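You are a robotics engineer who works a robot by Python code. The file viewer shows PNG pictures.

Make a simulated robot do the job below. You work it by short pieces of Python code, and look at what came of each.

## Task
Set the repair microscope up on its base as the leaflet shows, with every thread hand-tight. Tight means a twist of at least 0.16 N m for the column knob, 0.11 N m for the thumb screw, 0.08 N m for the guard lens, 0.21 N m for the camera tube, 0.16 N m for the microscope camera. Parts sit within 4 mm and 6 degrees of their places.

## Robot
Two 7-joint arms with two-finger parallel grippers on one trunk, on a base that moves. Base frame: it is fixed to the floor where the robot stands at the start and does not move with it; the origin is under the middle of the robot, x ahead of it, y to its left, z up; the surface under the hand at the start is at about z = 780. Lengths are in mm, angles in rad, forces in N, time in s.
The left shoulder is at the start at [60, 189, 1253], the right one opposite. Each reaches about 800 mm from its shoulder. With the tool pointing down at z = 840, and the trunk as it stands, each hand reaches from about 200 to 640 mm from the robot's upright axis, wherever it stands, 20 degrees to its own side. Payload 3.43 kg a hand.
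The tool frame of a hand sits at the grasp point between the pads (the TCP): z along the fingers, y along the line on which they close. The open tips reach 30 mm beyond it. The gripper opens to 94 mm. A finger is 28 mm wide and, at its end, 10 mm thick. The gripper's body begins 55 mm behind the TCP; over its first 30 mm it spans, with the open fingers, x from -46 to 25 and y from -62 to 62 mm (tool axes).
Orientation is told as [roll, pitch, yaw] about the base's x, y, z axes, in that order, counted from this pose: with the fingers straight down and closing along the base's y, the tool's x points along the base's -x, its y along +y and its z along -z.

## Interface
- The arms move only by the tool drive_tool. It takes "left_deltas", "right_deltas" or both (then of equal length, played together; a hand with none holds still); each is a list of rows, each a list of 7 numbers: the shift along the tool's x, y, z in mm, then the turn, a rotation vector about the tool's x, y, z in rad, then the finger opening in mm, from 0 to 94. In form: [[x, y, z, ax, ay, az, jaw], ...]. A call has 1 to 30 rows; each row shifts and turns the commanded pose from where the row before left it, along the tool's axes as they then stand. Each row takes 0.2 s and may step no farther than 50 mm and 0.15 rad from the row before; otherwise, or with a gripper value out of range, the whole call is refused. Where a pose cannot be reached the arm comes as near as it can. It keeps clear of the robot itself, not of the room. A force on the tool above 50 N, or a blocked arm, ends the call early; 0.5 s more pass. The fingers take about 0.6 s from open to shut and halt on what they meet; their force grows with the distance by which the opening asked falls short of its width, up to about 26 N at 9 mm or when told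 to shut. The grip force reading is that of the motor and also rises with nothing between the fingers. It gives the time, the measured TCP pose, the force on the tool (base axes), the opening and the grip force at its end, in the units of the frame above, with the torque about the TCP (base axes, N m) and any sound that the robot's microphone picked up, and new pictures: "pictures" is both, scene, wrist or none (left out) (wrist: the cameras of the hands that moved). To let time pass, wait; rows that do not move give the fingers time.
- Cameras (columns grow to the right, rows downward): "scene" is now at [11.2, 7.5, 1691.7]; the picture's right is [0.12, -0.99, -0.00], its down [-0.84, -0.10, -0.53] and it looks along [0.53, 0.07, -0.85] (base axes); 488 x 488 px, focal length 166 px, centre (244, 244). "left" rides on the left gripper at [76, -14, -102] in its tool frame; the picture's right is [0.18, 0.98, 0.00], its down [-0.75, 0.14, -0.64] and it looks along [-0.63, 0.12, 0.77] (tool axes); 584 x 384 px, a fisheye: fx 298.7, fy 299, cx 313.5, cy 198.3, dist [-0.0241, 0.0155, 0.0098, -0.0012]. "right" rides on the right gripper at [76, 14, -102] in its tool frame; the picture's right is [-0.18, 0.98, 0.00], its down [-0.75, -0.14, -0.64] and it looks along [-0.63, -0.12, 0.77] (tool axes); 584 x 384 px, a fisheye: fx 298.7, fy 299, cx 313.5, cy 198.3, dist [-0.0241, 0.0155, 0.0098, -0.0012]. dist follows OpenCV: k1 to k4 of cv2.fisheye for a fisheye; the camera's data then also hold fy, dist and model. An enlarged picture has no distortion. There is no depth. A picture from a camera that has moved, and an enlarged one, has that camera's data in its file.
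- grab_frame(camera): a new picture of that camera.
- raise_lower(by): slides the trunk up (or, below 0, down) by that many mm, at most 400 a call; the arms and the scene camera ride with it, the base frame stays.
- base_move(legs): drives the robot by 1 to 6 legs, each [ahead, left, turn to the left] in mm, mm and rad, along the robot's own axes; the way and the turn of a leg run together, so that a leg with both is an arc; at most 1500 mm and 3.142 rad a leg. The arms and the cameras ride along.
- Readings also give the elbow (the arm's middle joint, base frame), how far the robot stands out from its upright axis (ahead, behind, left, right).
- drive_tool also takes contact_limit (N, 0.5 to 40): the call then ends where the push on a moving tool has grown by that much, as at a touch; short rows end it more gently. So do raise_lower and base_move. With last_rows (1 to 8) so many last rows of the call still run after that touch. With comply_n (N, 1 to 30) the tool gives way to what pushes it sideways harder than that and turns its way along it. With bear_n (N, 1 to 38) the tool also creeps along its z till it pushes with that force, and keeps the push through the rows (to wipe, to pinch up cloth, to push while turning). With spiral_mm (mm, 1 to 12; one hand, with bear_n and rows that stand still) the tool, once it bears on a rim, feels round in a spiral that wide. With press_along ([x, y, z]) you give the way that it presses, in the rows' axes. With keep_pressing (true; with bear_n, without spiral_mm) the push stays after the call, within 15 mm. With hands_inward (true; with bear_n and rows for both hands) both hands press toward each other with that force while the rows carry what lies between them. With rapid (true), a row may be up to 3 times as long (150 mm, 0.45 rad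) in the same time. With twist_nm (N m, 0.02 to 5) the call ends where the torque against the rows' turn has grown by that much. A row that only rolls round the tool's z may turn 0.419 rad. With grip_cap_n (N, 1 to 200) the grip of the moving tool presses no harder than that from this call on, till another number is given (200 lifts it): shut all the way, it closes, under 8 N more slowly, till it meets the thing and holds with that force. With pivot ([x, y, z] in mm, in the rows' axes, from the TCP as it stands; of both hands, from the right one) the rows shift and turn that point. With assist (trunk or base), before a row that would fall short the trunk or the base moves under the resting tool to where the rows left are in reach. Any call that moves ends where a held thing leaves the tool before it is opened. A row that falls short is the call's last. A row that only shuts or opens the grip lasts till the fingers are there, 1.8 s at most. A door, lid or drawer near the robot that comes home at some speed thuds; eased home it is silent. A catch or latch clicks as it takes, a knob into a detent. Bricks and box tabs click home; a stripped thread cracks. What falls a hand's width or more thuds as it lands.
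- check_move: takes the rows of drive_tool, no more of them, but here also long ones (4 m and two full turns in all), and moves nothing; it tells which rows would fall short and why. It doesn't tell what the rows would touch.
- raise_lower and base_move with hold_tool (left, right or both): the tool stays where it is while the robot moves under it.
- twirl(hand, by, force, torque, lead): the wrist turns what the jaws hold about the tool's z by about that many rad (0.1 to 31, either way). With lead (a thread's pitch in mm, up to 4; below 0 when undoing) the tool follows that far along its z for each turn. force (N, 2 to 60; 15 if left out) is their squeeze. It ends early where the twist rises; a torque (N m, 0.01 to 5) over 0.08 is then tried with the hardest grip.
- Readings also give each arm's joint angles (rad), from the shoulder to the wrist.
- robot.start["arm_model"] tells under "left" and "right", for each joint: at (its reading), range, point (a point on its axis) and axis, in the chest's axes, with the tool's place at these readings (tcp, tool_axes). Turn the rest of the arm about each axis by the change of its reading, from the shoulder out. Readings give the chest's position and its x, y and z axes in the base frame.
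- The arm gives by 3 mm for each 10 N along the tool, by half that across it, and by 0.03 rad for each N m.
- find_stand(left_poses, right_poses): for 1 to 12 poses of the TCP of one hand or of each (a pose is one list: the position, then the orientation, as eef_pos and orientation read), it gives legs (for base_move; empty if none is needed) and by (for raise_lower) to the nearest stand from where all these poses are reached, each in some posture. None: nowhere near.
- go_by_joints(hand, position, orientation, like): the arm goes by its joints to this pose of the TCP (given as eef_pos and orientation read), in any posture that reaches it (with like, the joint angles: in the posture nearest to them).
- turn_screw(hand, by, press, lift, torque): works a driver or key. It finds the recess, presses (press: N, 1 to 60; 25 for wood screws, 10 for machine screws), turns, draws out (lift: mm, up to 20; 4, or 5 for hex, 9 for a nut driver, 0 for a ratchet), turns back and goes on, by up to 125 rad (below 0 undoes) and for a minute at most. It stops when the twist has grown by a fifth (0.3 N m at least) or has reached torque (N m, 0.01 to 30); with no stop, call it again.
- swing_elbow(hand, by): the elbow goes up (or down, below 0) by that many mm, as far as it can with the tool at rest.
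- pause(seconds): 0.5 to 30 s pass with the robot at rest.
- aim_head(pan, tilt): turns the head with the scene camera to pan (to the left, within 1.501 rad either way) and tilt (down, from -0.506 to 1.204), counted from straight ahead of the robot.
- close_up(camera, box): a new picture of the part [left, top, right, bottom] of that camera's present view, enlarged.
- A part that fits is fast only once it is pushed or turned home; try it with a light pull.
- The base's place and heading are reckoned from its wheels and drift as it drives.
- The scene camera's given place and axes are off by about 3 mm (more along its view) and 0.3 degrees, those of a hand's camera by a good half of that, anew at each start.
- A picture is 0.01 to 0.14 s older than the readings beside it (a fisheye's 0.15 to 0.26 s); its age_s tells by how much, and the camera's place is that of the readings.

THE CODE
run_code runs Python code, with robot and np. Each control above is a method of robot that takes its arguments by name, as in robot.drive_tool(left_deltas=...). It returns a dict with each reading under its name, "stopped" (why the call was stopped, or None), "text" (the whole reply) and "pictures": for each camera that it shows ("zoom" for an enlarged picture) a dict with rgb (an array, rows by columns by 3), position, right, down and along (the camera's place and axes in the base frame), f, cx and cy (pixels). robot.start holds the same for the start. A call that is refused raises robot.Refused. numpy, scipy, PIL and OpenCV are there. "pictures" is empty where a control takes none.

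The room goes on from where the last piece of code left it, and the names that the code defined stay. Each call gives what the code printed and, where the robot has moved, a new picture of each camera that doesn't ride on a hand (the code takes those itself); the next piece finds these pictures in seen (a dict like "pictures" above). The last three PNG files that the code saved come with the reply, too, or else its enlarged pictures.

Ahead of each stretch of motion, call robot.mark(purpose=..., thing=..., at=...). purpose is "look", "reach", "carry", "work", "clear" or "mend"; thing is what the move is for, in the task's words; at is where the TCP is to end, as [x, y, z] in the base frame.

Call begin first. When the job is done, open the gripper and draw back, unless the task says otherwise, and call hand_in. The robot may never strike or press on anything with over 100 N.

Request:
begin()

```text
The code runs in /workdir/runs/start0.
t: 0.0
left_eef_pos: [440.9, 234.4, 1073.3]
left_orientation: [0.0, 0.001, 0.0]
left_contact_force: [0.1, 0.2, -0.1]
left_ft_torque: [0.01, 0.04, -0.03]
left_width: 94.2
left_gripper_force: 0.1
left_joint angles: [0.119, 0.445, 0.326, 1.787, 0.0, 0.581, -0.119]
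left_elbow: [263.0, 214.8, 1483.7]
right_eef_pos: [340.2, -413.7, 1069.6]
right_orientation: [0.0, 0.002, -0.002]
right_contact_force: [-0.2, -0.1, -0.2]
right_ft_torque: [0.01, 0.01, 0.02]
right_width: 93.9
right_gripper_force: 0.2
right_joint angles: [0.679, 0.339, 0.449, 1.822, 0.0, 0.531, -0.679]
right_elbow: [208.2, -310.7, 1491.0]
trunk travel left (down, up): [-825.0, 165.0]
robot x, y, heading: [1.8, -1.4, 0.002]
stands out: [487.0, 230.0, 296.0, 476.0]
chest position: [2.0, -1.3, 1253.2]
chest axes: [[1.0, 0.0, -0.0015], [0.0, 1.0, 0.0005], [0.0015, -0.0005, 1.0]]
head pan, tilt: [0.122, 1.007]
at 0 s; pictures: scene
```

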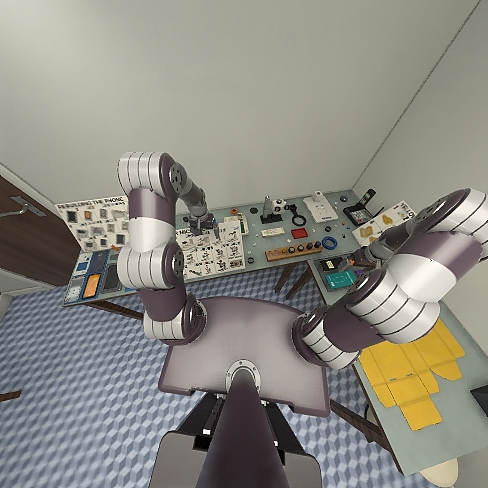

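```python
import json, pickle
from PIL import Image
print(robot.start.keys())
for k,v in robot.start.items():
    if k not in ('pictures','text'): print(k, v)
print(robot.start['pictures'].keys())
r=robot.close_up(camera='scene', box=[160,180,280,300]); Image.fromarray(r['pictures']['zoom']['rgb']).save('a.png')
print({k:v for k,v in r['pictures']['zoom'].items() if k!='rgb'}, r['pictures']['zoom']['rgb'].shape)
r=robot.close_up(camera='scene', box=[240,170,360,290]); Image.fromarray(r['pictures']['zoom']['rgb']).save('b.png')
r=robot.grab_frame(camera='left'); print(r['pictures'].keys()); Image.fromarray(r['pictures']['left']['rgb']).save('c.png')
```

```text
dict_keys(['stopped', 'text', 't', 'left_eef_pos', 'left_orientation', 'left_contact_force', 'left_ft_torque', 'left_width', 'left_gripper_force', 'left_joint angles', 'left_elbow', 'right_eef_pos', 'right_orientation', 'right_contact_force', 'right_ft_torque', 'right_width', 'right_gripper_force', 'right_joint angles', 'right_elbow', 'trunk travel left (down, up)', 'robot x, y, heading', 'stands out', 'chest position', 'chest axes', 'head pan, tilt', 'pictures', 'arm_model'])
stopped None
t 0.0
left_eef_pos [440.9, 234.4, 1073.3]
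left_orientation [0.0, 0.001, 0.0]
left_contact_force [0.1, 0.2, -0.1]
left_ft_torque [0.01, 0.04, -0.03]
left_width 94.2
left_gripper_force 0.1
left_joint angles [0.119, 0.445, 0.326, 1.787, 0.0, 0.581, -0.119]
left_elbow [263.0, 214.8, 1483.7]
right_eef_pos [340.2, -413.7, 1069.6]
right_orientation [0.0, 0.002, -0.002]
right_contact_force [-0.2, -0.1, -0.2]
right_ft_torque [0.01, 0.01, 0.02]
right_width 93.9
right_gripper_force 0.2
right_joint angles [0.679, 0.339, 0.449, 1.822, 0.0, 0.531, -0.679]
right_elbow [208.2, -310.7, 1491.0]
trunk travel left (down, up) [-825.0, 165.0]
robot x, y, heading [1.8, -1.4, 0.002]
stands out [487.0, 230.0, 296.0, 476.0]
chest position [2.0, -1.3, 1253.2]
chest axes [[1.0, 0.0, -0.0015], [0.0, 1.0, 0.0005], [0.0015, -0.0005, 1.0]]
head pan, tilt [0.122, 1.007]
arm_model {'left': {'at': [0.11868, 0.44576, 0.3262, 1.78757, 0.0, 0.58172, -0.11868], 'range': [[-2.25147, 2.25147], [-0.31416, 2.70526], [-0.45379, 1.65806], [0.03491, 2.56563], [-2.86234, 2.86234], [-2.00713, 0.95993], [-3.00197, 3.00197]], 'point': [[58.3, 189.4, -99.6], [58.1, 189.5, 0.4], [125.9, 197.7, 143.7], [260.4, 213.8, 233.5], [336.5, 222.8, 180.4], [437.1, 234.7, 26.9], [437.2, 234.7, -43.1]], 'axis': [[-0.0015, 0.0005, 1.0], [-0.1185, 0.993, -0.0007], [-0.1185, 0.993, -0.0007], [-0.1185, 0.993, -0.0007], [-0.5471, -0.0647, 0.8346], [-0.1185, 0.993, -0.0007], [-0.0019, 0.0005, 1.0]], 'slides': [False, False, False, False, False, False, False], 'tcp': [437.5, 234.6, -178.1], 'tool_axes': [[-1.0, 0.0, -0.0019], [0.0, 1.0, -0.0005], [0.0019, -0.0005, -1.0]]}, 'right': {'at': [0.67928, 0.33912, 0.44855, 1.82212, 0.00052, 0.53145, -0.67981], 'range': [[-2.25147, 2.25147], [-0.31416, 2.70526], [-0.45379, 1.65806], [0.03491, 2.56563], [-2.86234, 2.86234], [-2.00713, 0.95993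], [-3.00197, 3.00197]], 'point': [[58.3, -188.2, -99.4], [58.1, -188.2, 0.6], [99.0, -221.3, 150.4], [205.5, -307.3, 238.0], [262.9, -353.7, 181.1], [335.8, -412.3, 22.7], [335.9, -412.4, -47.3]], 'axis': [[0.0015, -0.0005, -1.0], [0.6282, 0.778, 0.0005], [0.6282, 0.778, 0.0005], [0.6282, 0.778, 0.0005], [0.3959, -0.3191, -0.8611], [0.6286, 0.7777, 0.0008], [0.0021, -0.0006, -1.0]], 'slides': [False, False, False, False, False, False, False], 'tcp': [336.2, -412.5, -182.3], 'tool_axes': [[-1.0, -0.0001, -0.0021], [-0.0001, 1.0, -0.0006], [0.0021, -0.0006, -1.0]]}}
dict_keys(['scene', 'right', 'left'])
{'position': array([  11.2,    7.5, 1691.7]), 'right': array([ 1.211e-01, -9.926e-01, -7.000e-04]), 'down': array([-0.8401, -0.1022, -0.5327]), 'along': array([ 0.5287,  0.0651, -0.8463]), 'f': 676.3, 'cx': 341.6, 'cy': 260.3, 'age_s': 0.041} (488, 488, 3)
dict_keys(['left'])
at 0 s; pictures: a.png, b.png, c.png
```

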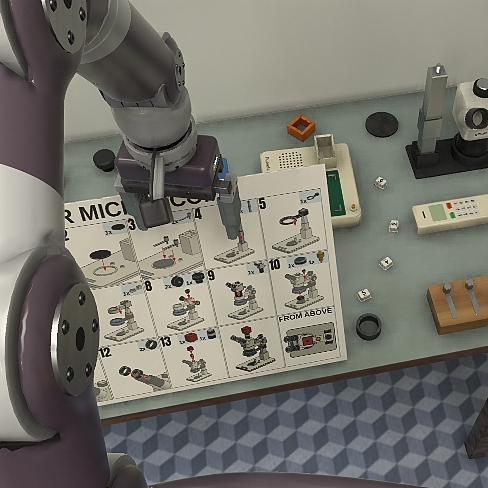

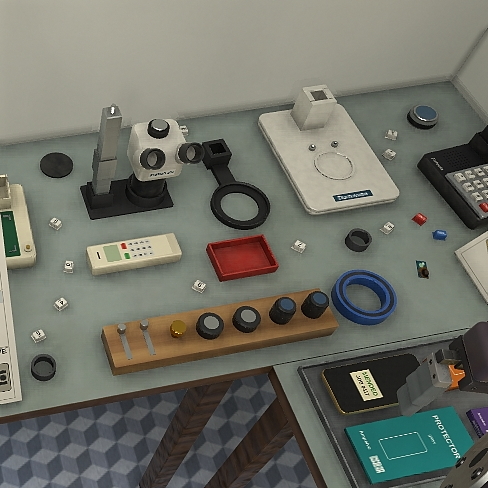

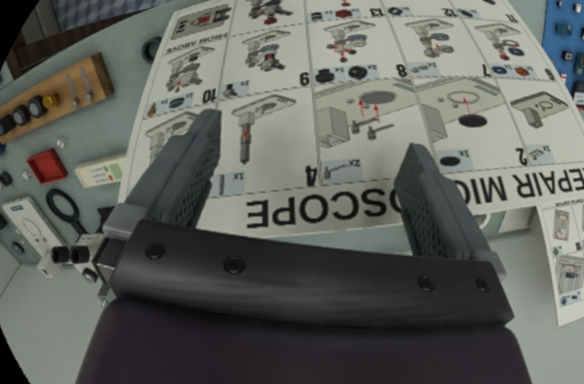

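```python
def cu(cam, box, name, rot=0, scale=2):
    r=robot.close_up(camera=cam, box=box); p=r['pictures']['zoom']
    im=Image.fromarray(p['rgb'])
    if rot: im=im.rotate(rot,expand=True)
    if scale!=1: im=im.resize((int(im.width*scale),int(im.height*scale)),Image.LANCZOS)
    im.save(name); return p
p=cu('left',[300,0,584,200],'a.png',180); print(p['rgb'].shape)
p=cu('left',[120,0,400,200],'b.png',180)
r=robot.grab_frame(camera='right'); Image.fromarray(r['pictures']['right']['rgb']).rotate(180).resize((1168,768),Image.LANCZOS).save('c.png')
```

```text
(584, 584, 3)
at 0 s; pictures: a.png, b.png, c.png
```

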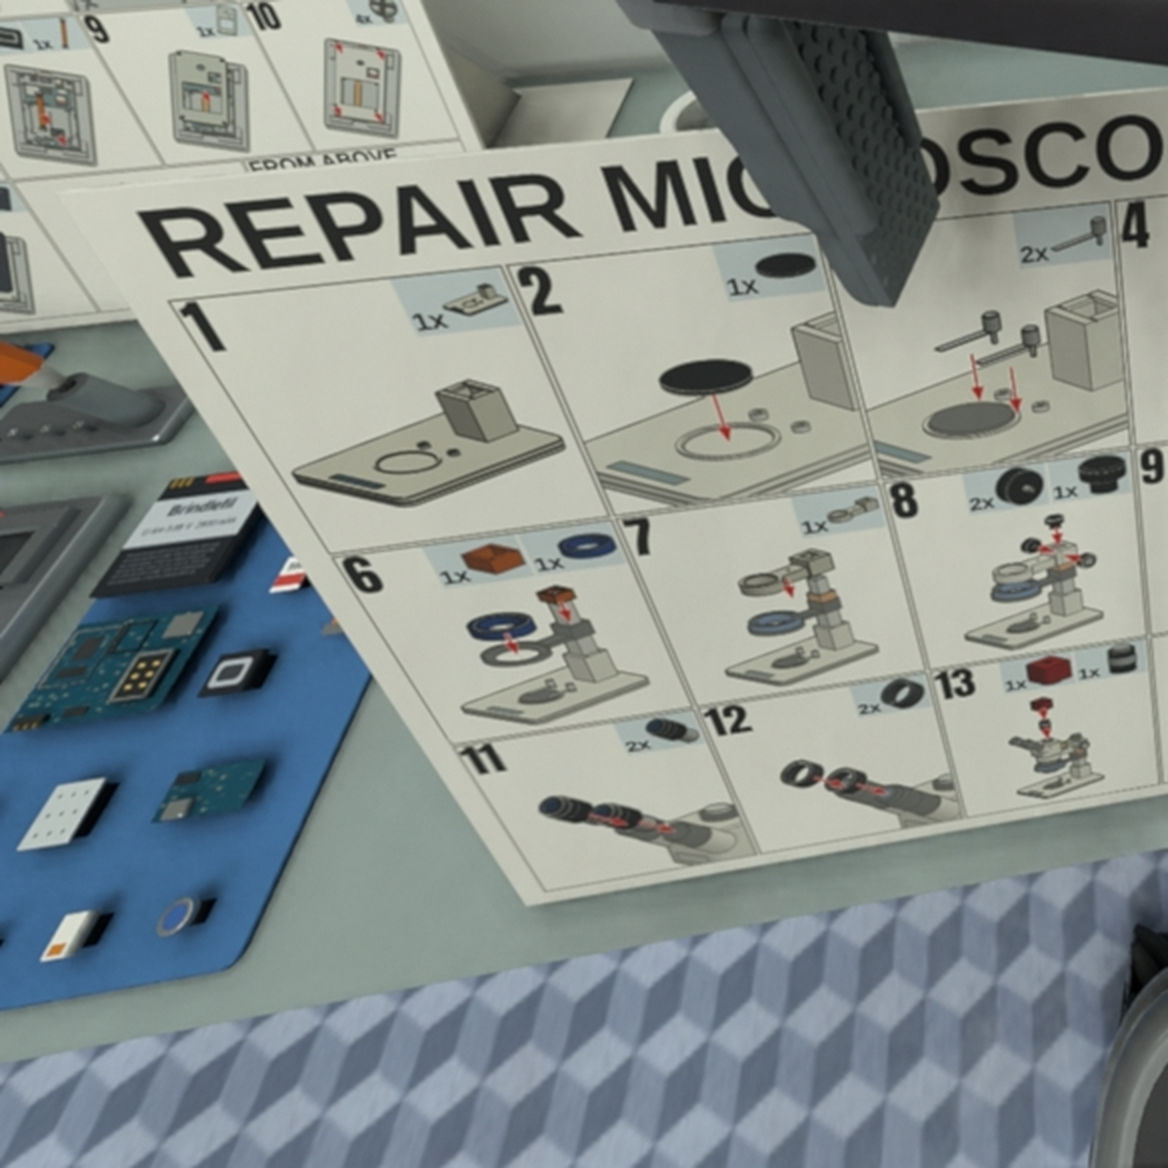

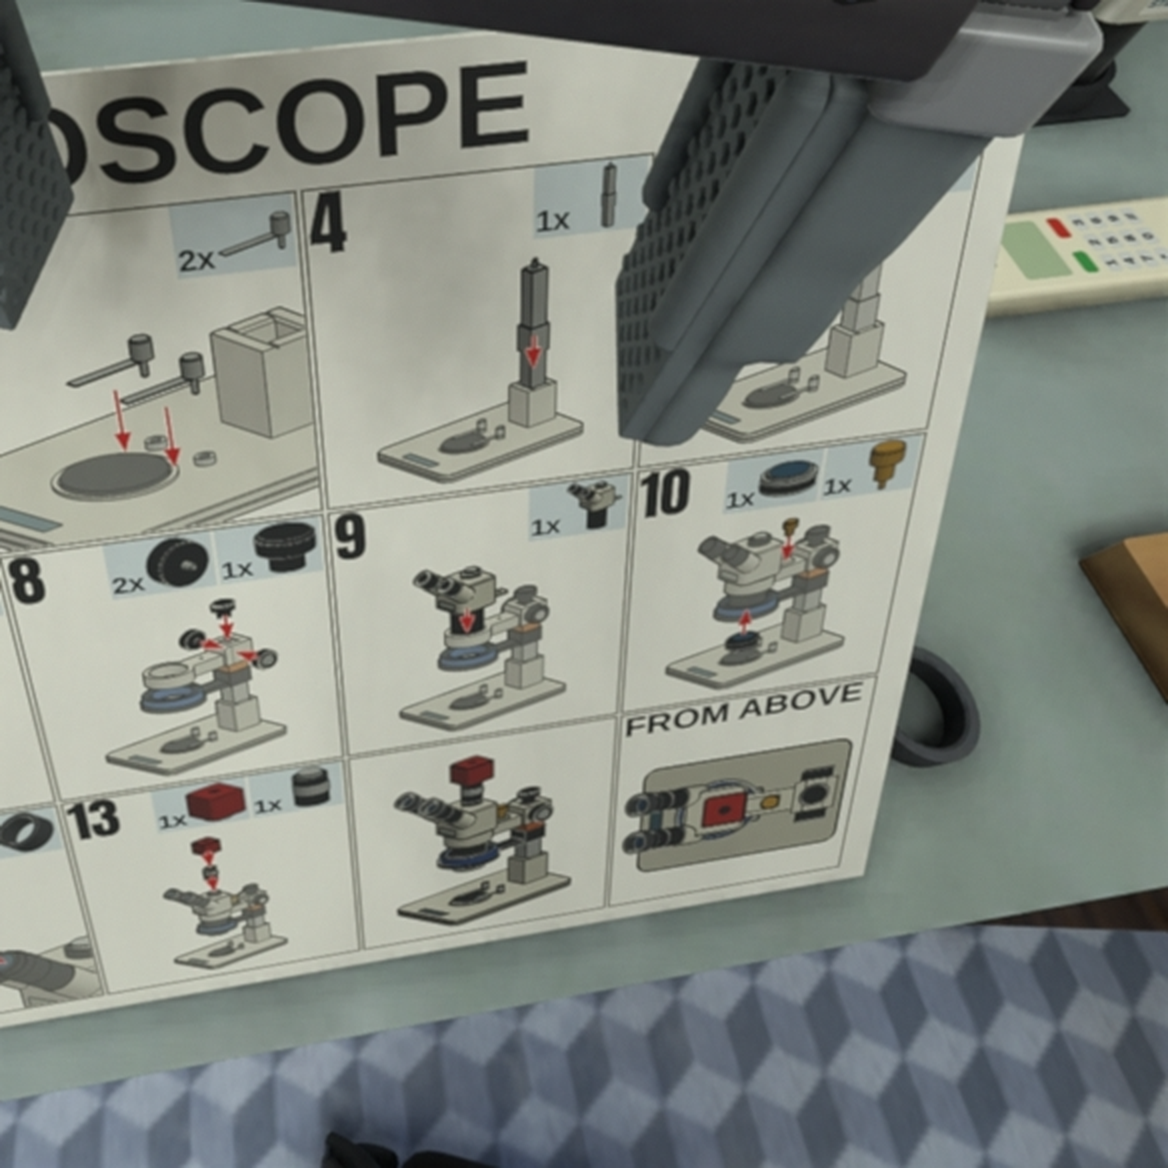

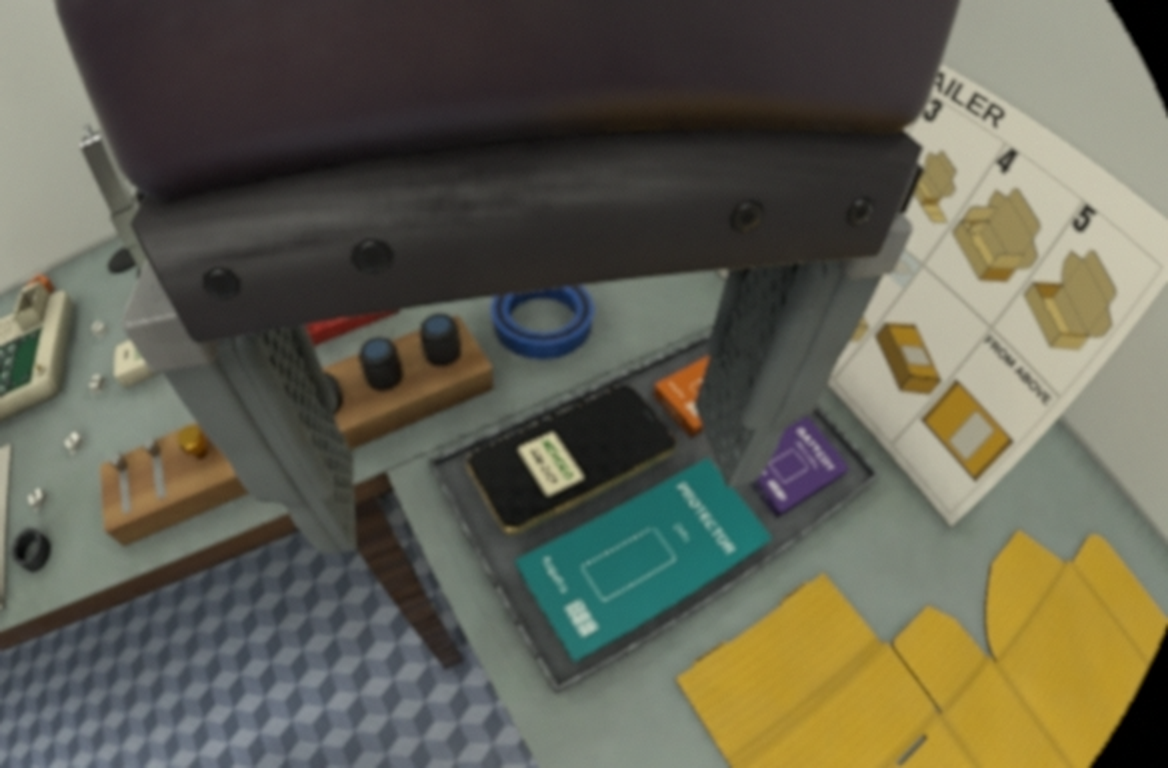

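```python
r=robot.grab_frame(camera='left'); Image.fromarray(r['pictures']['left']['rgb']).resize((1752,1152),Image.LANCZOS).save('c.png')
p=cu('left',[400,50,500,150],'a.png',180)
p=cu('left',[310,60,420,170],'b.png',180)
```

```text
at 0 s; pictures: c.png, a.png, b.png
```

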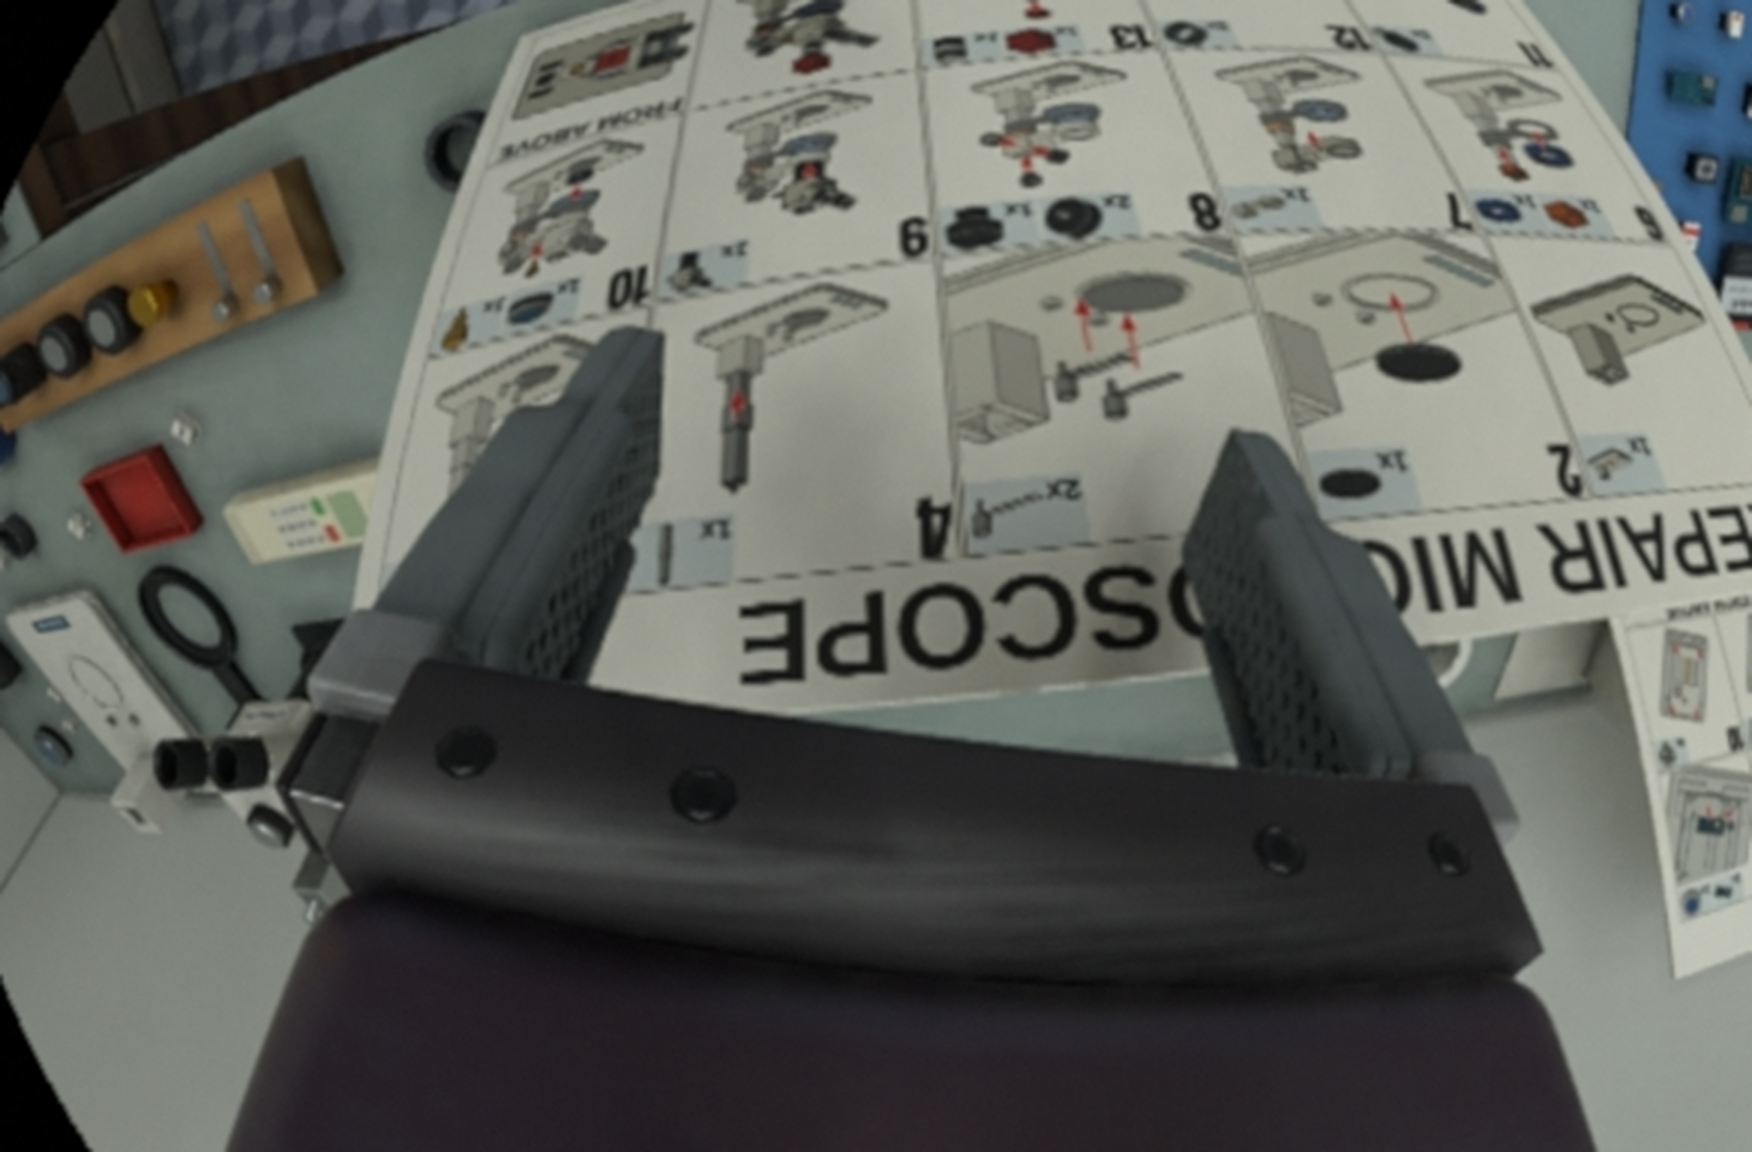

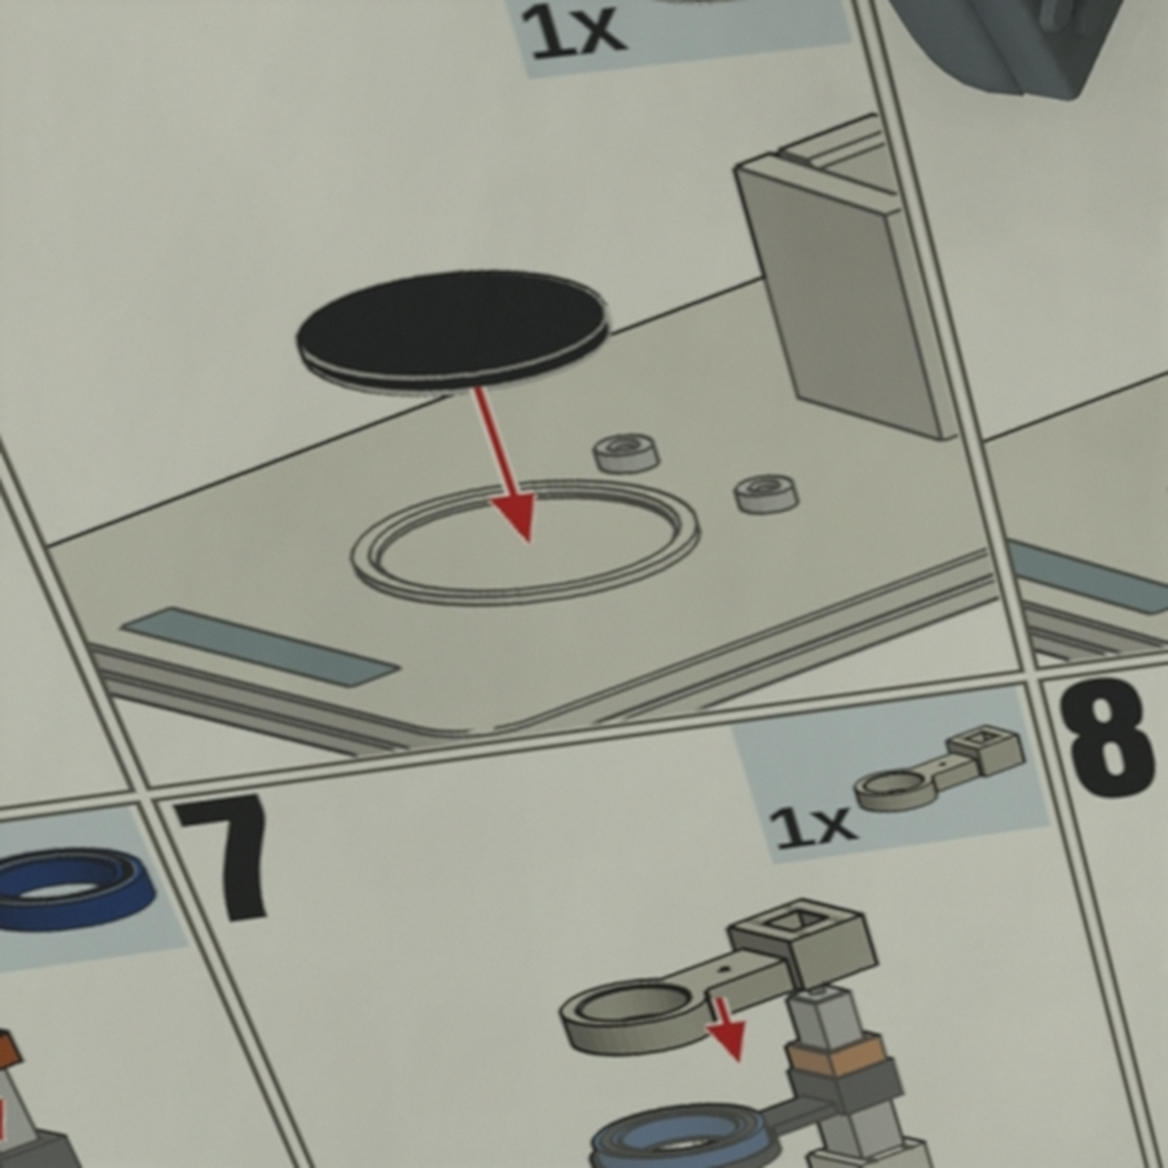

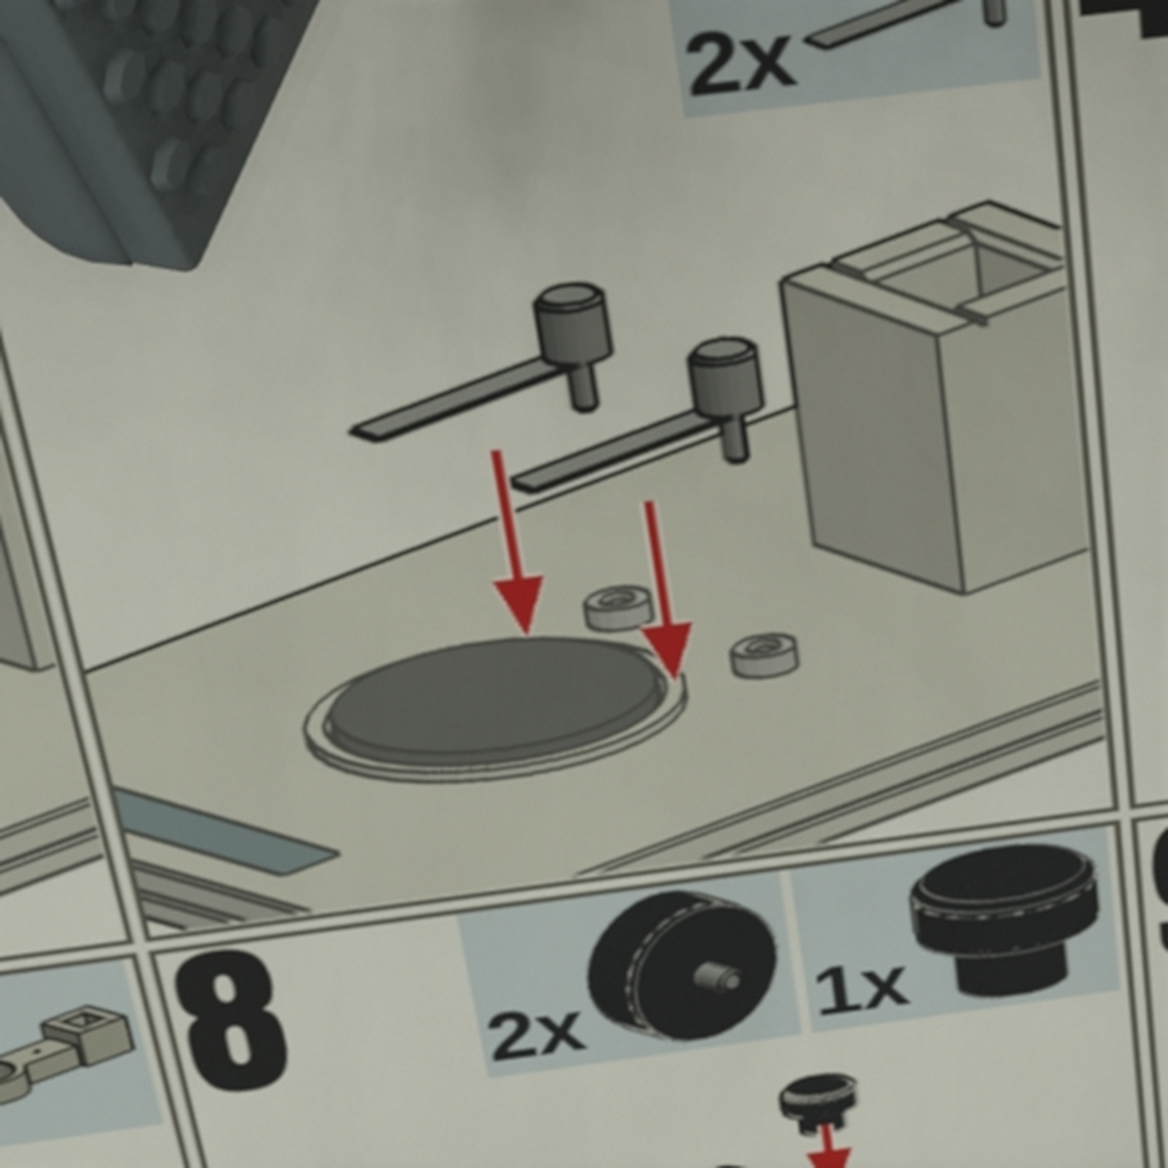

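```python
p=cu('left',[470,10,550,90],'a.png',180)
p=cu('left',[385,5,470,90],'b.png',180)
p=cu('left',[305,10,390,95],'c.png',180)
```

```text
at 0 s; pictures: a.png, b.png, c.png
```

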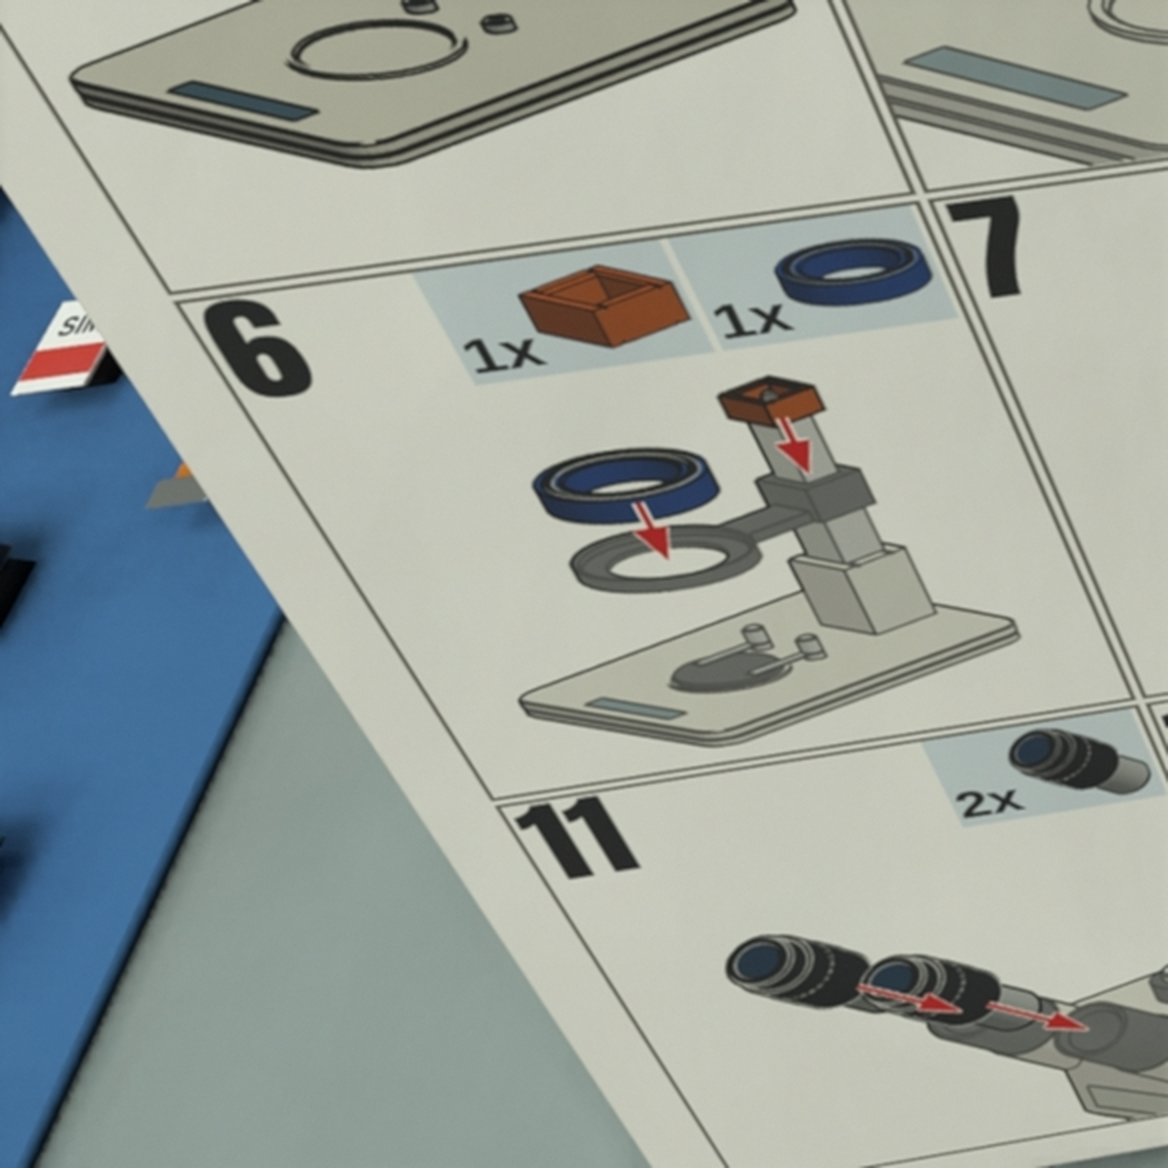

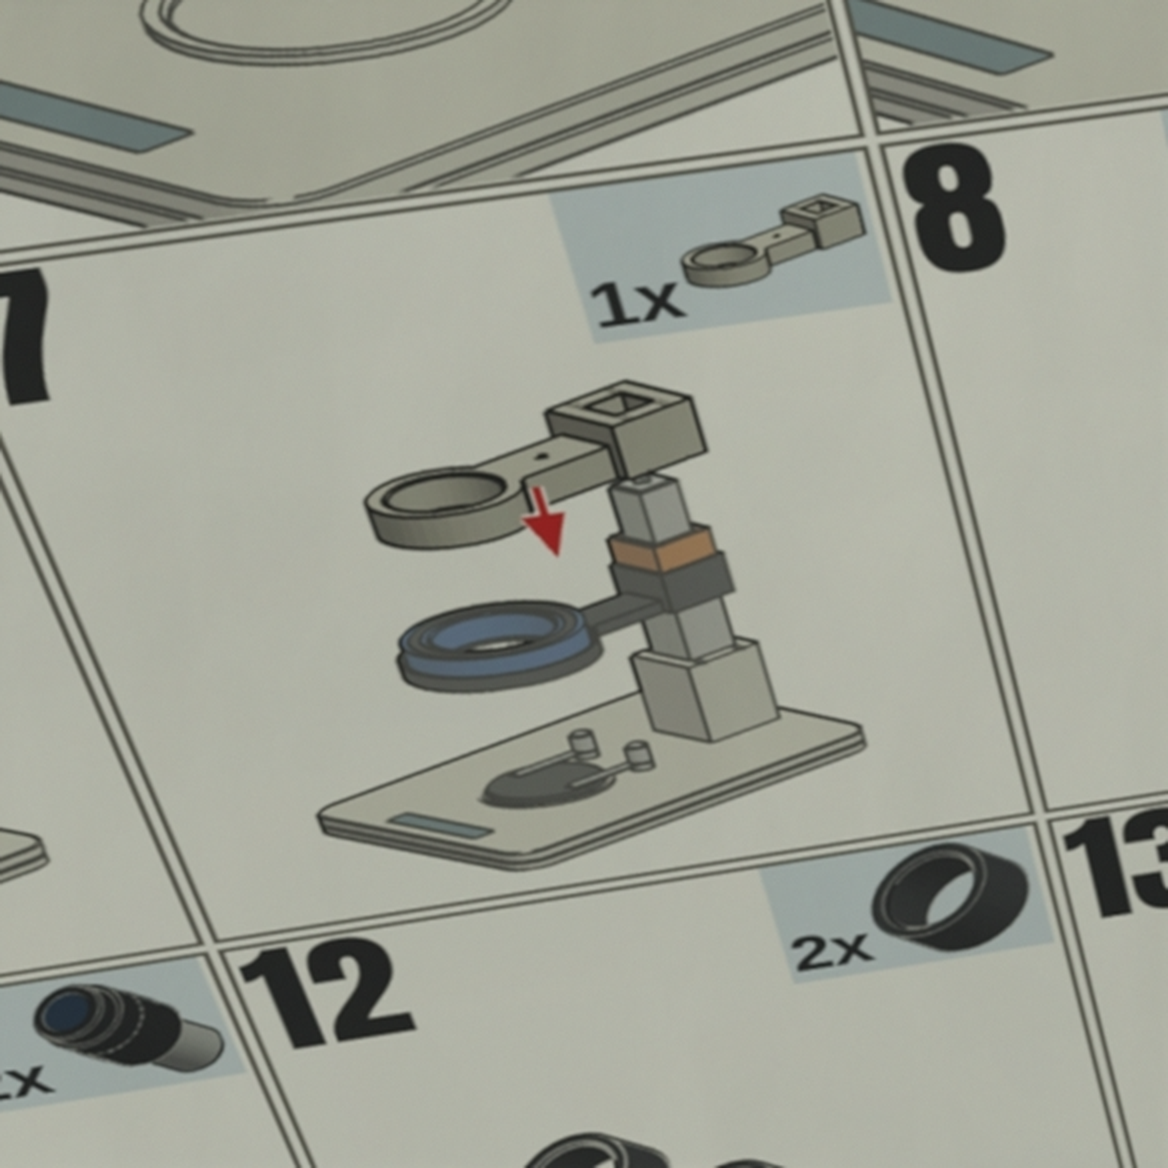

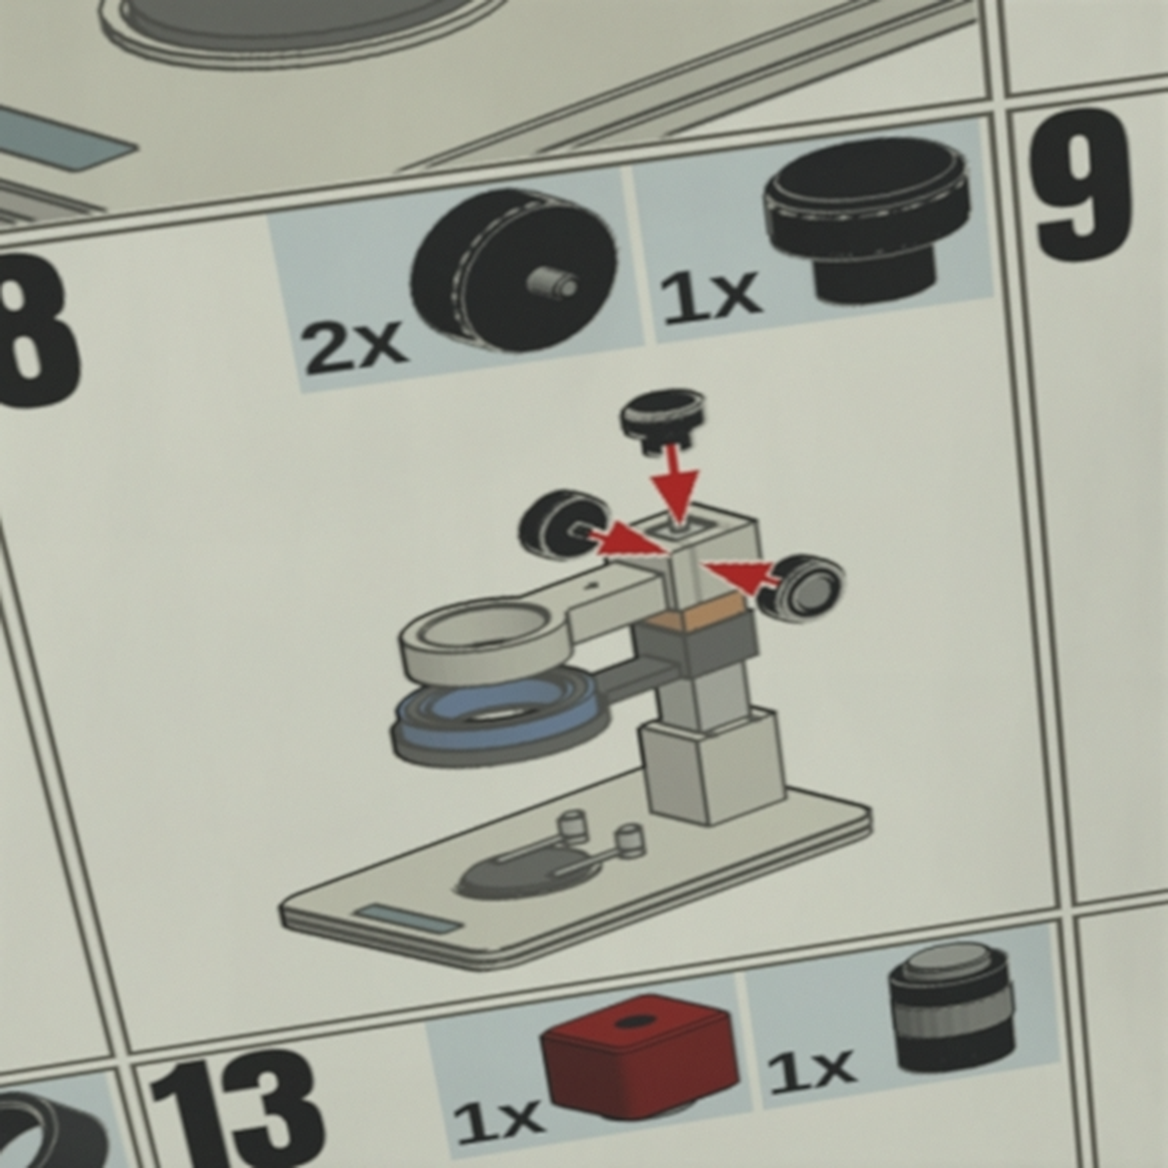

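```python
p=cu('left',[215,85,315,185],'a.png',180)
p=cu('left',[220,20,305,105],'b.png',180)
p=cu('left',[140,35,225,120],'c.png',180)
```

```text
at 0 s; pictures: a.png, b.png, c.png
```

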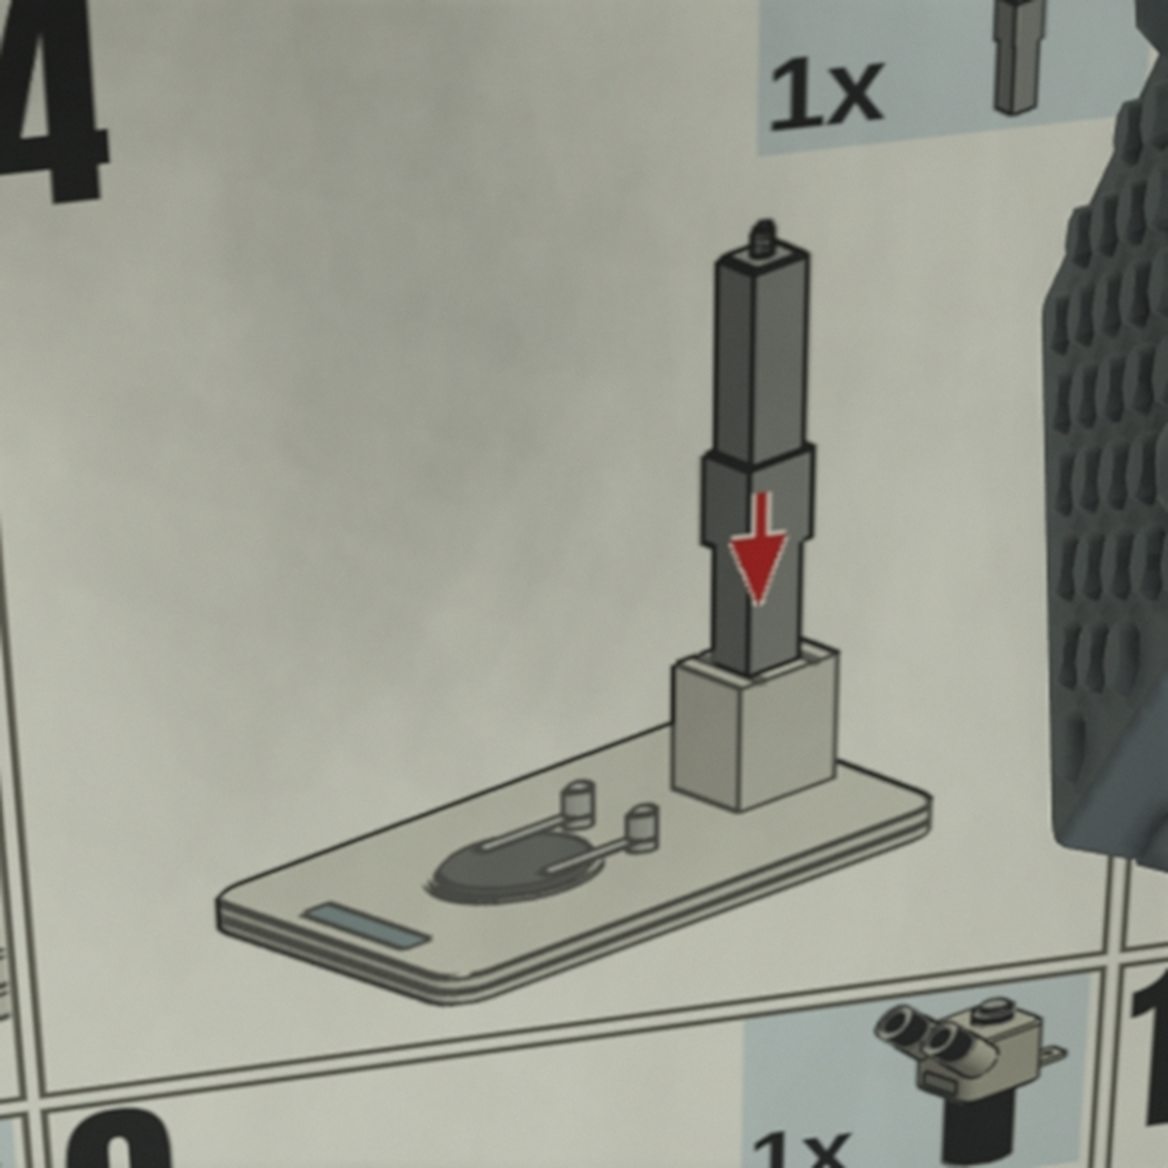

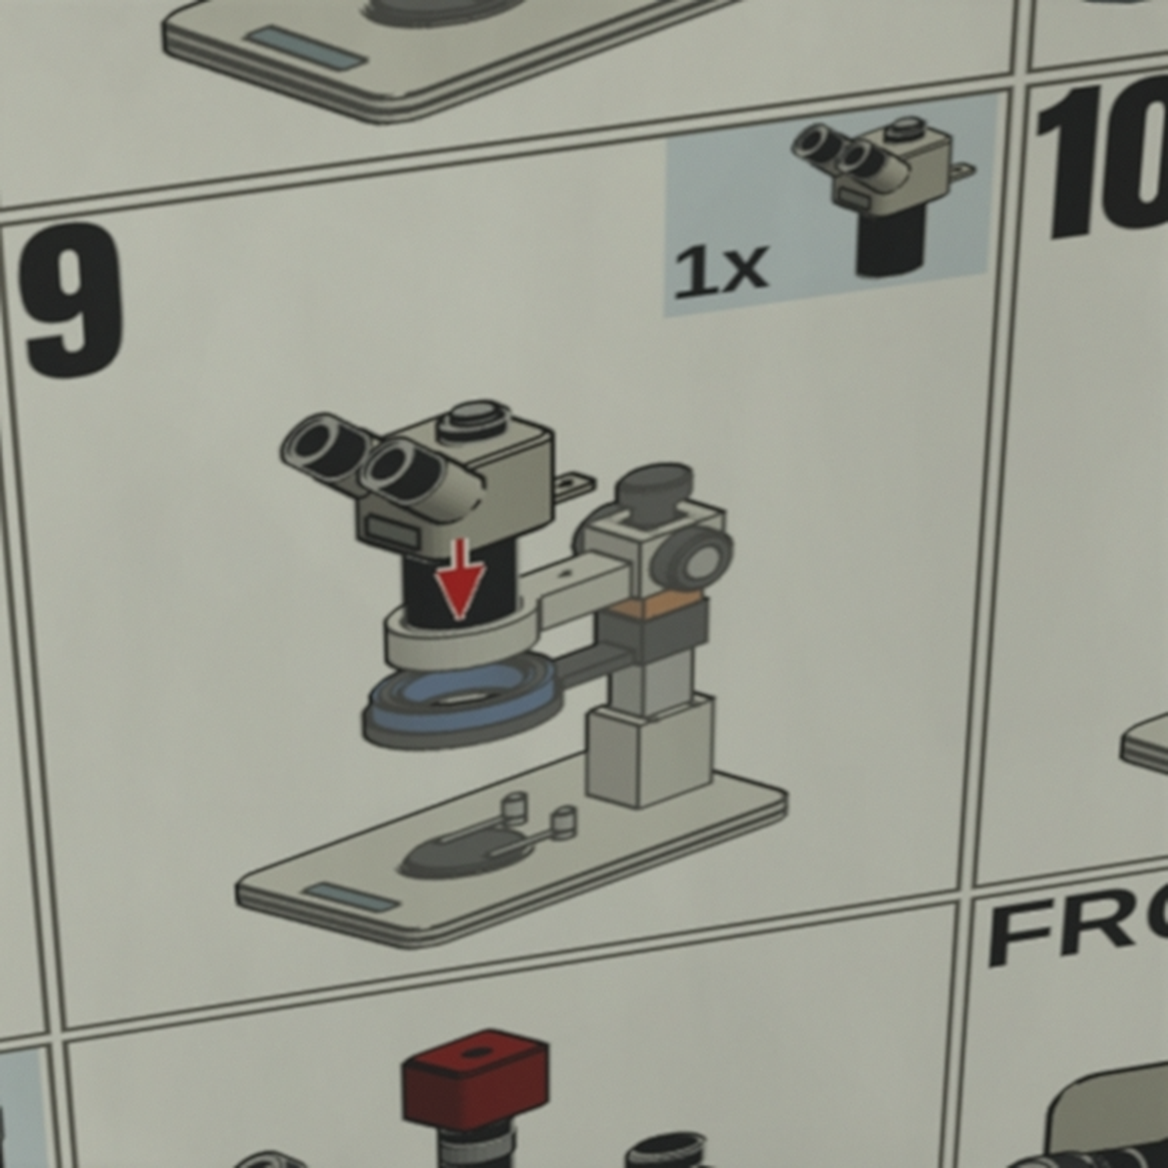

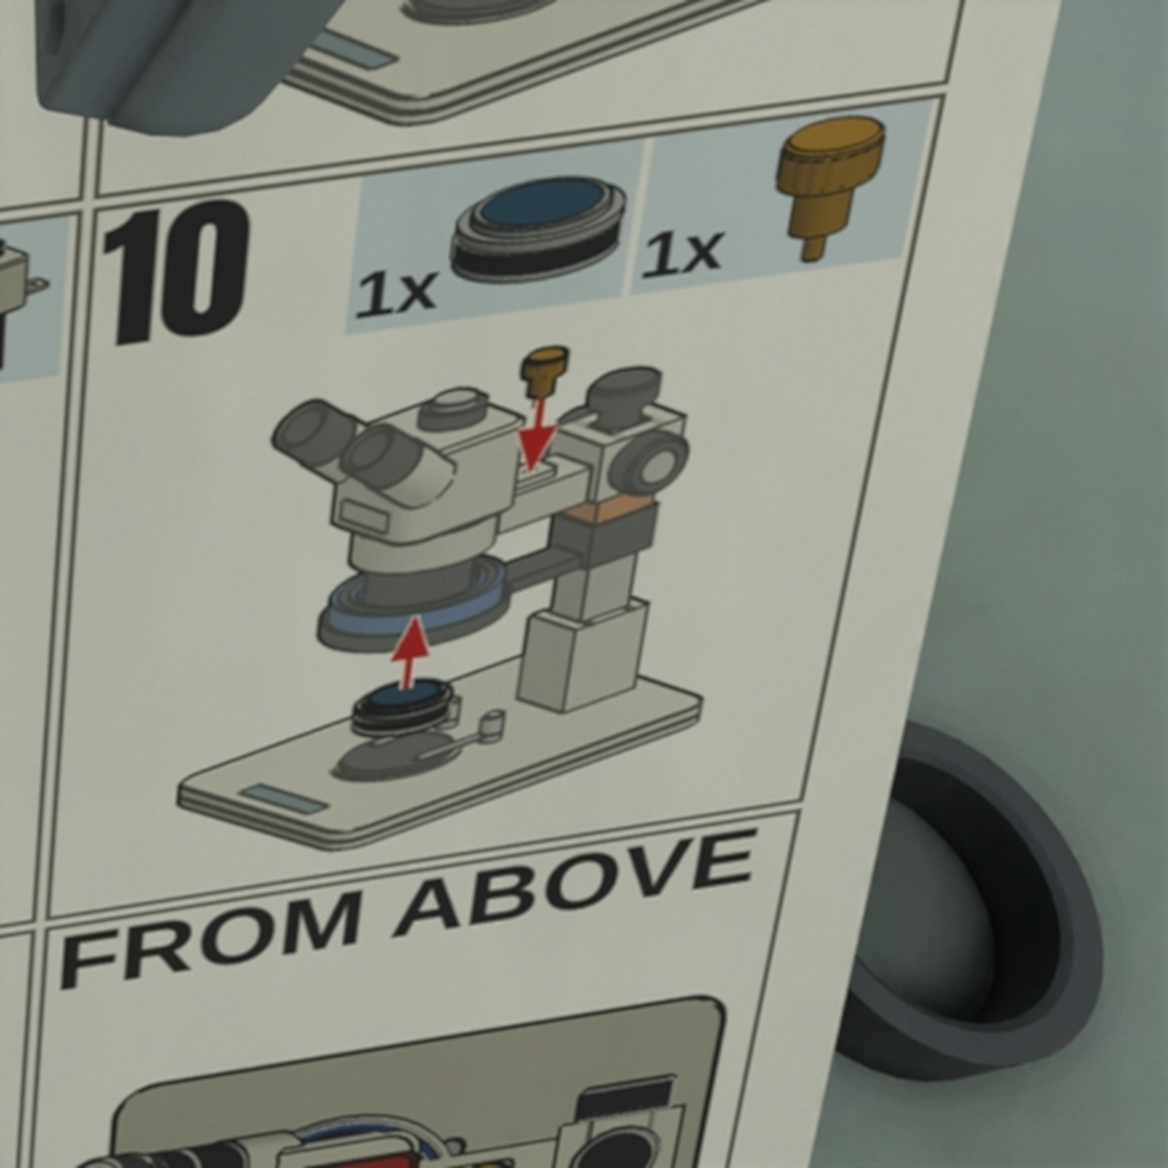

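```python
p=cu('left',[160,0,240,50],'a.png',180)
p=cu('left',[230,0,310,30],'b.png',180)
p=cu('left',[305,0,385,20],'c.png',180)
```

```text
at 0 s; pictures: a.png, b.png, c.png
```

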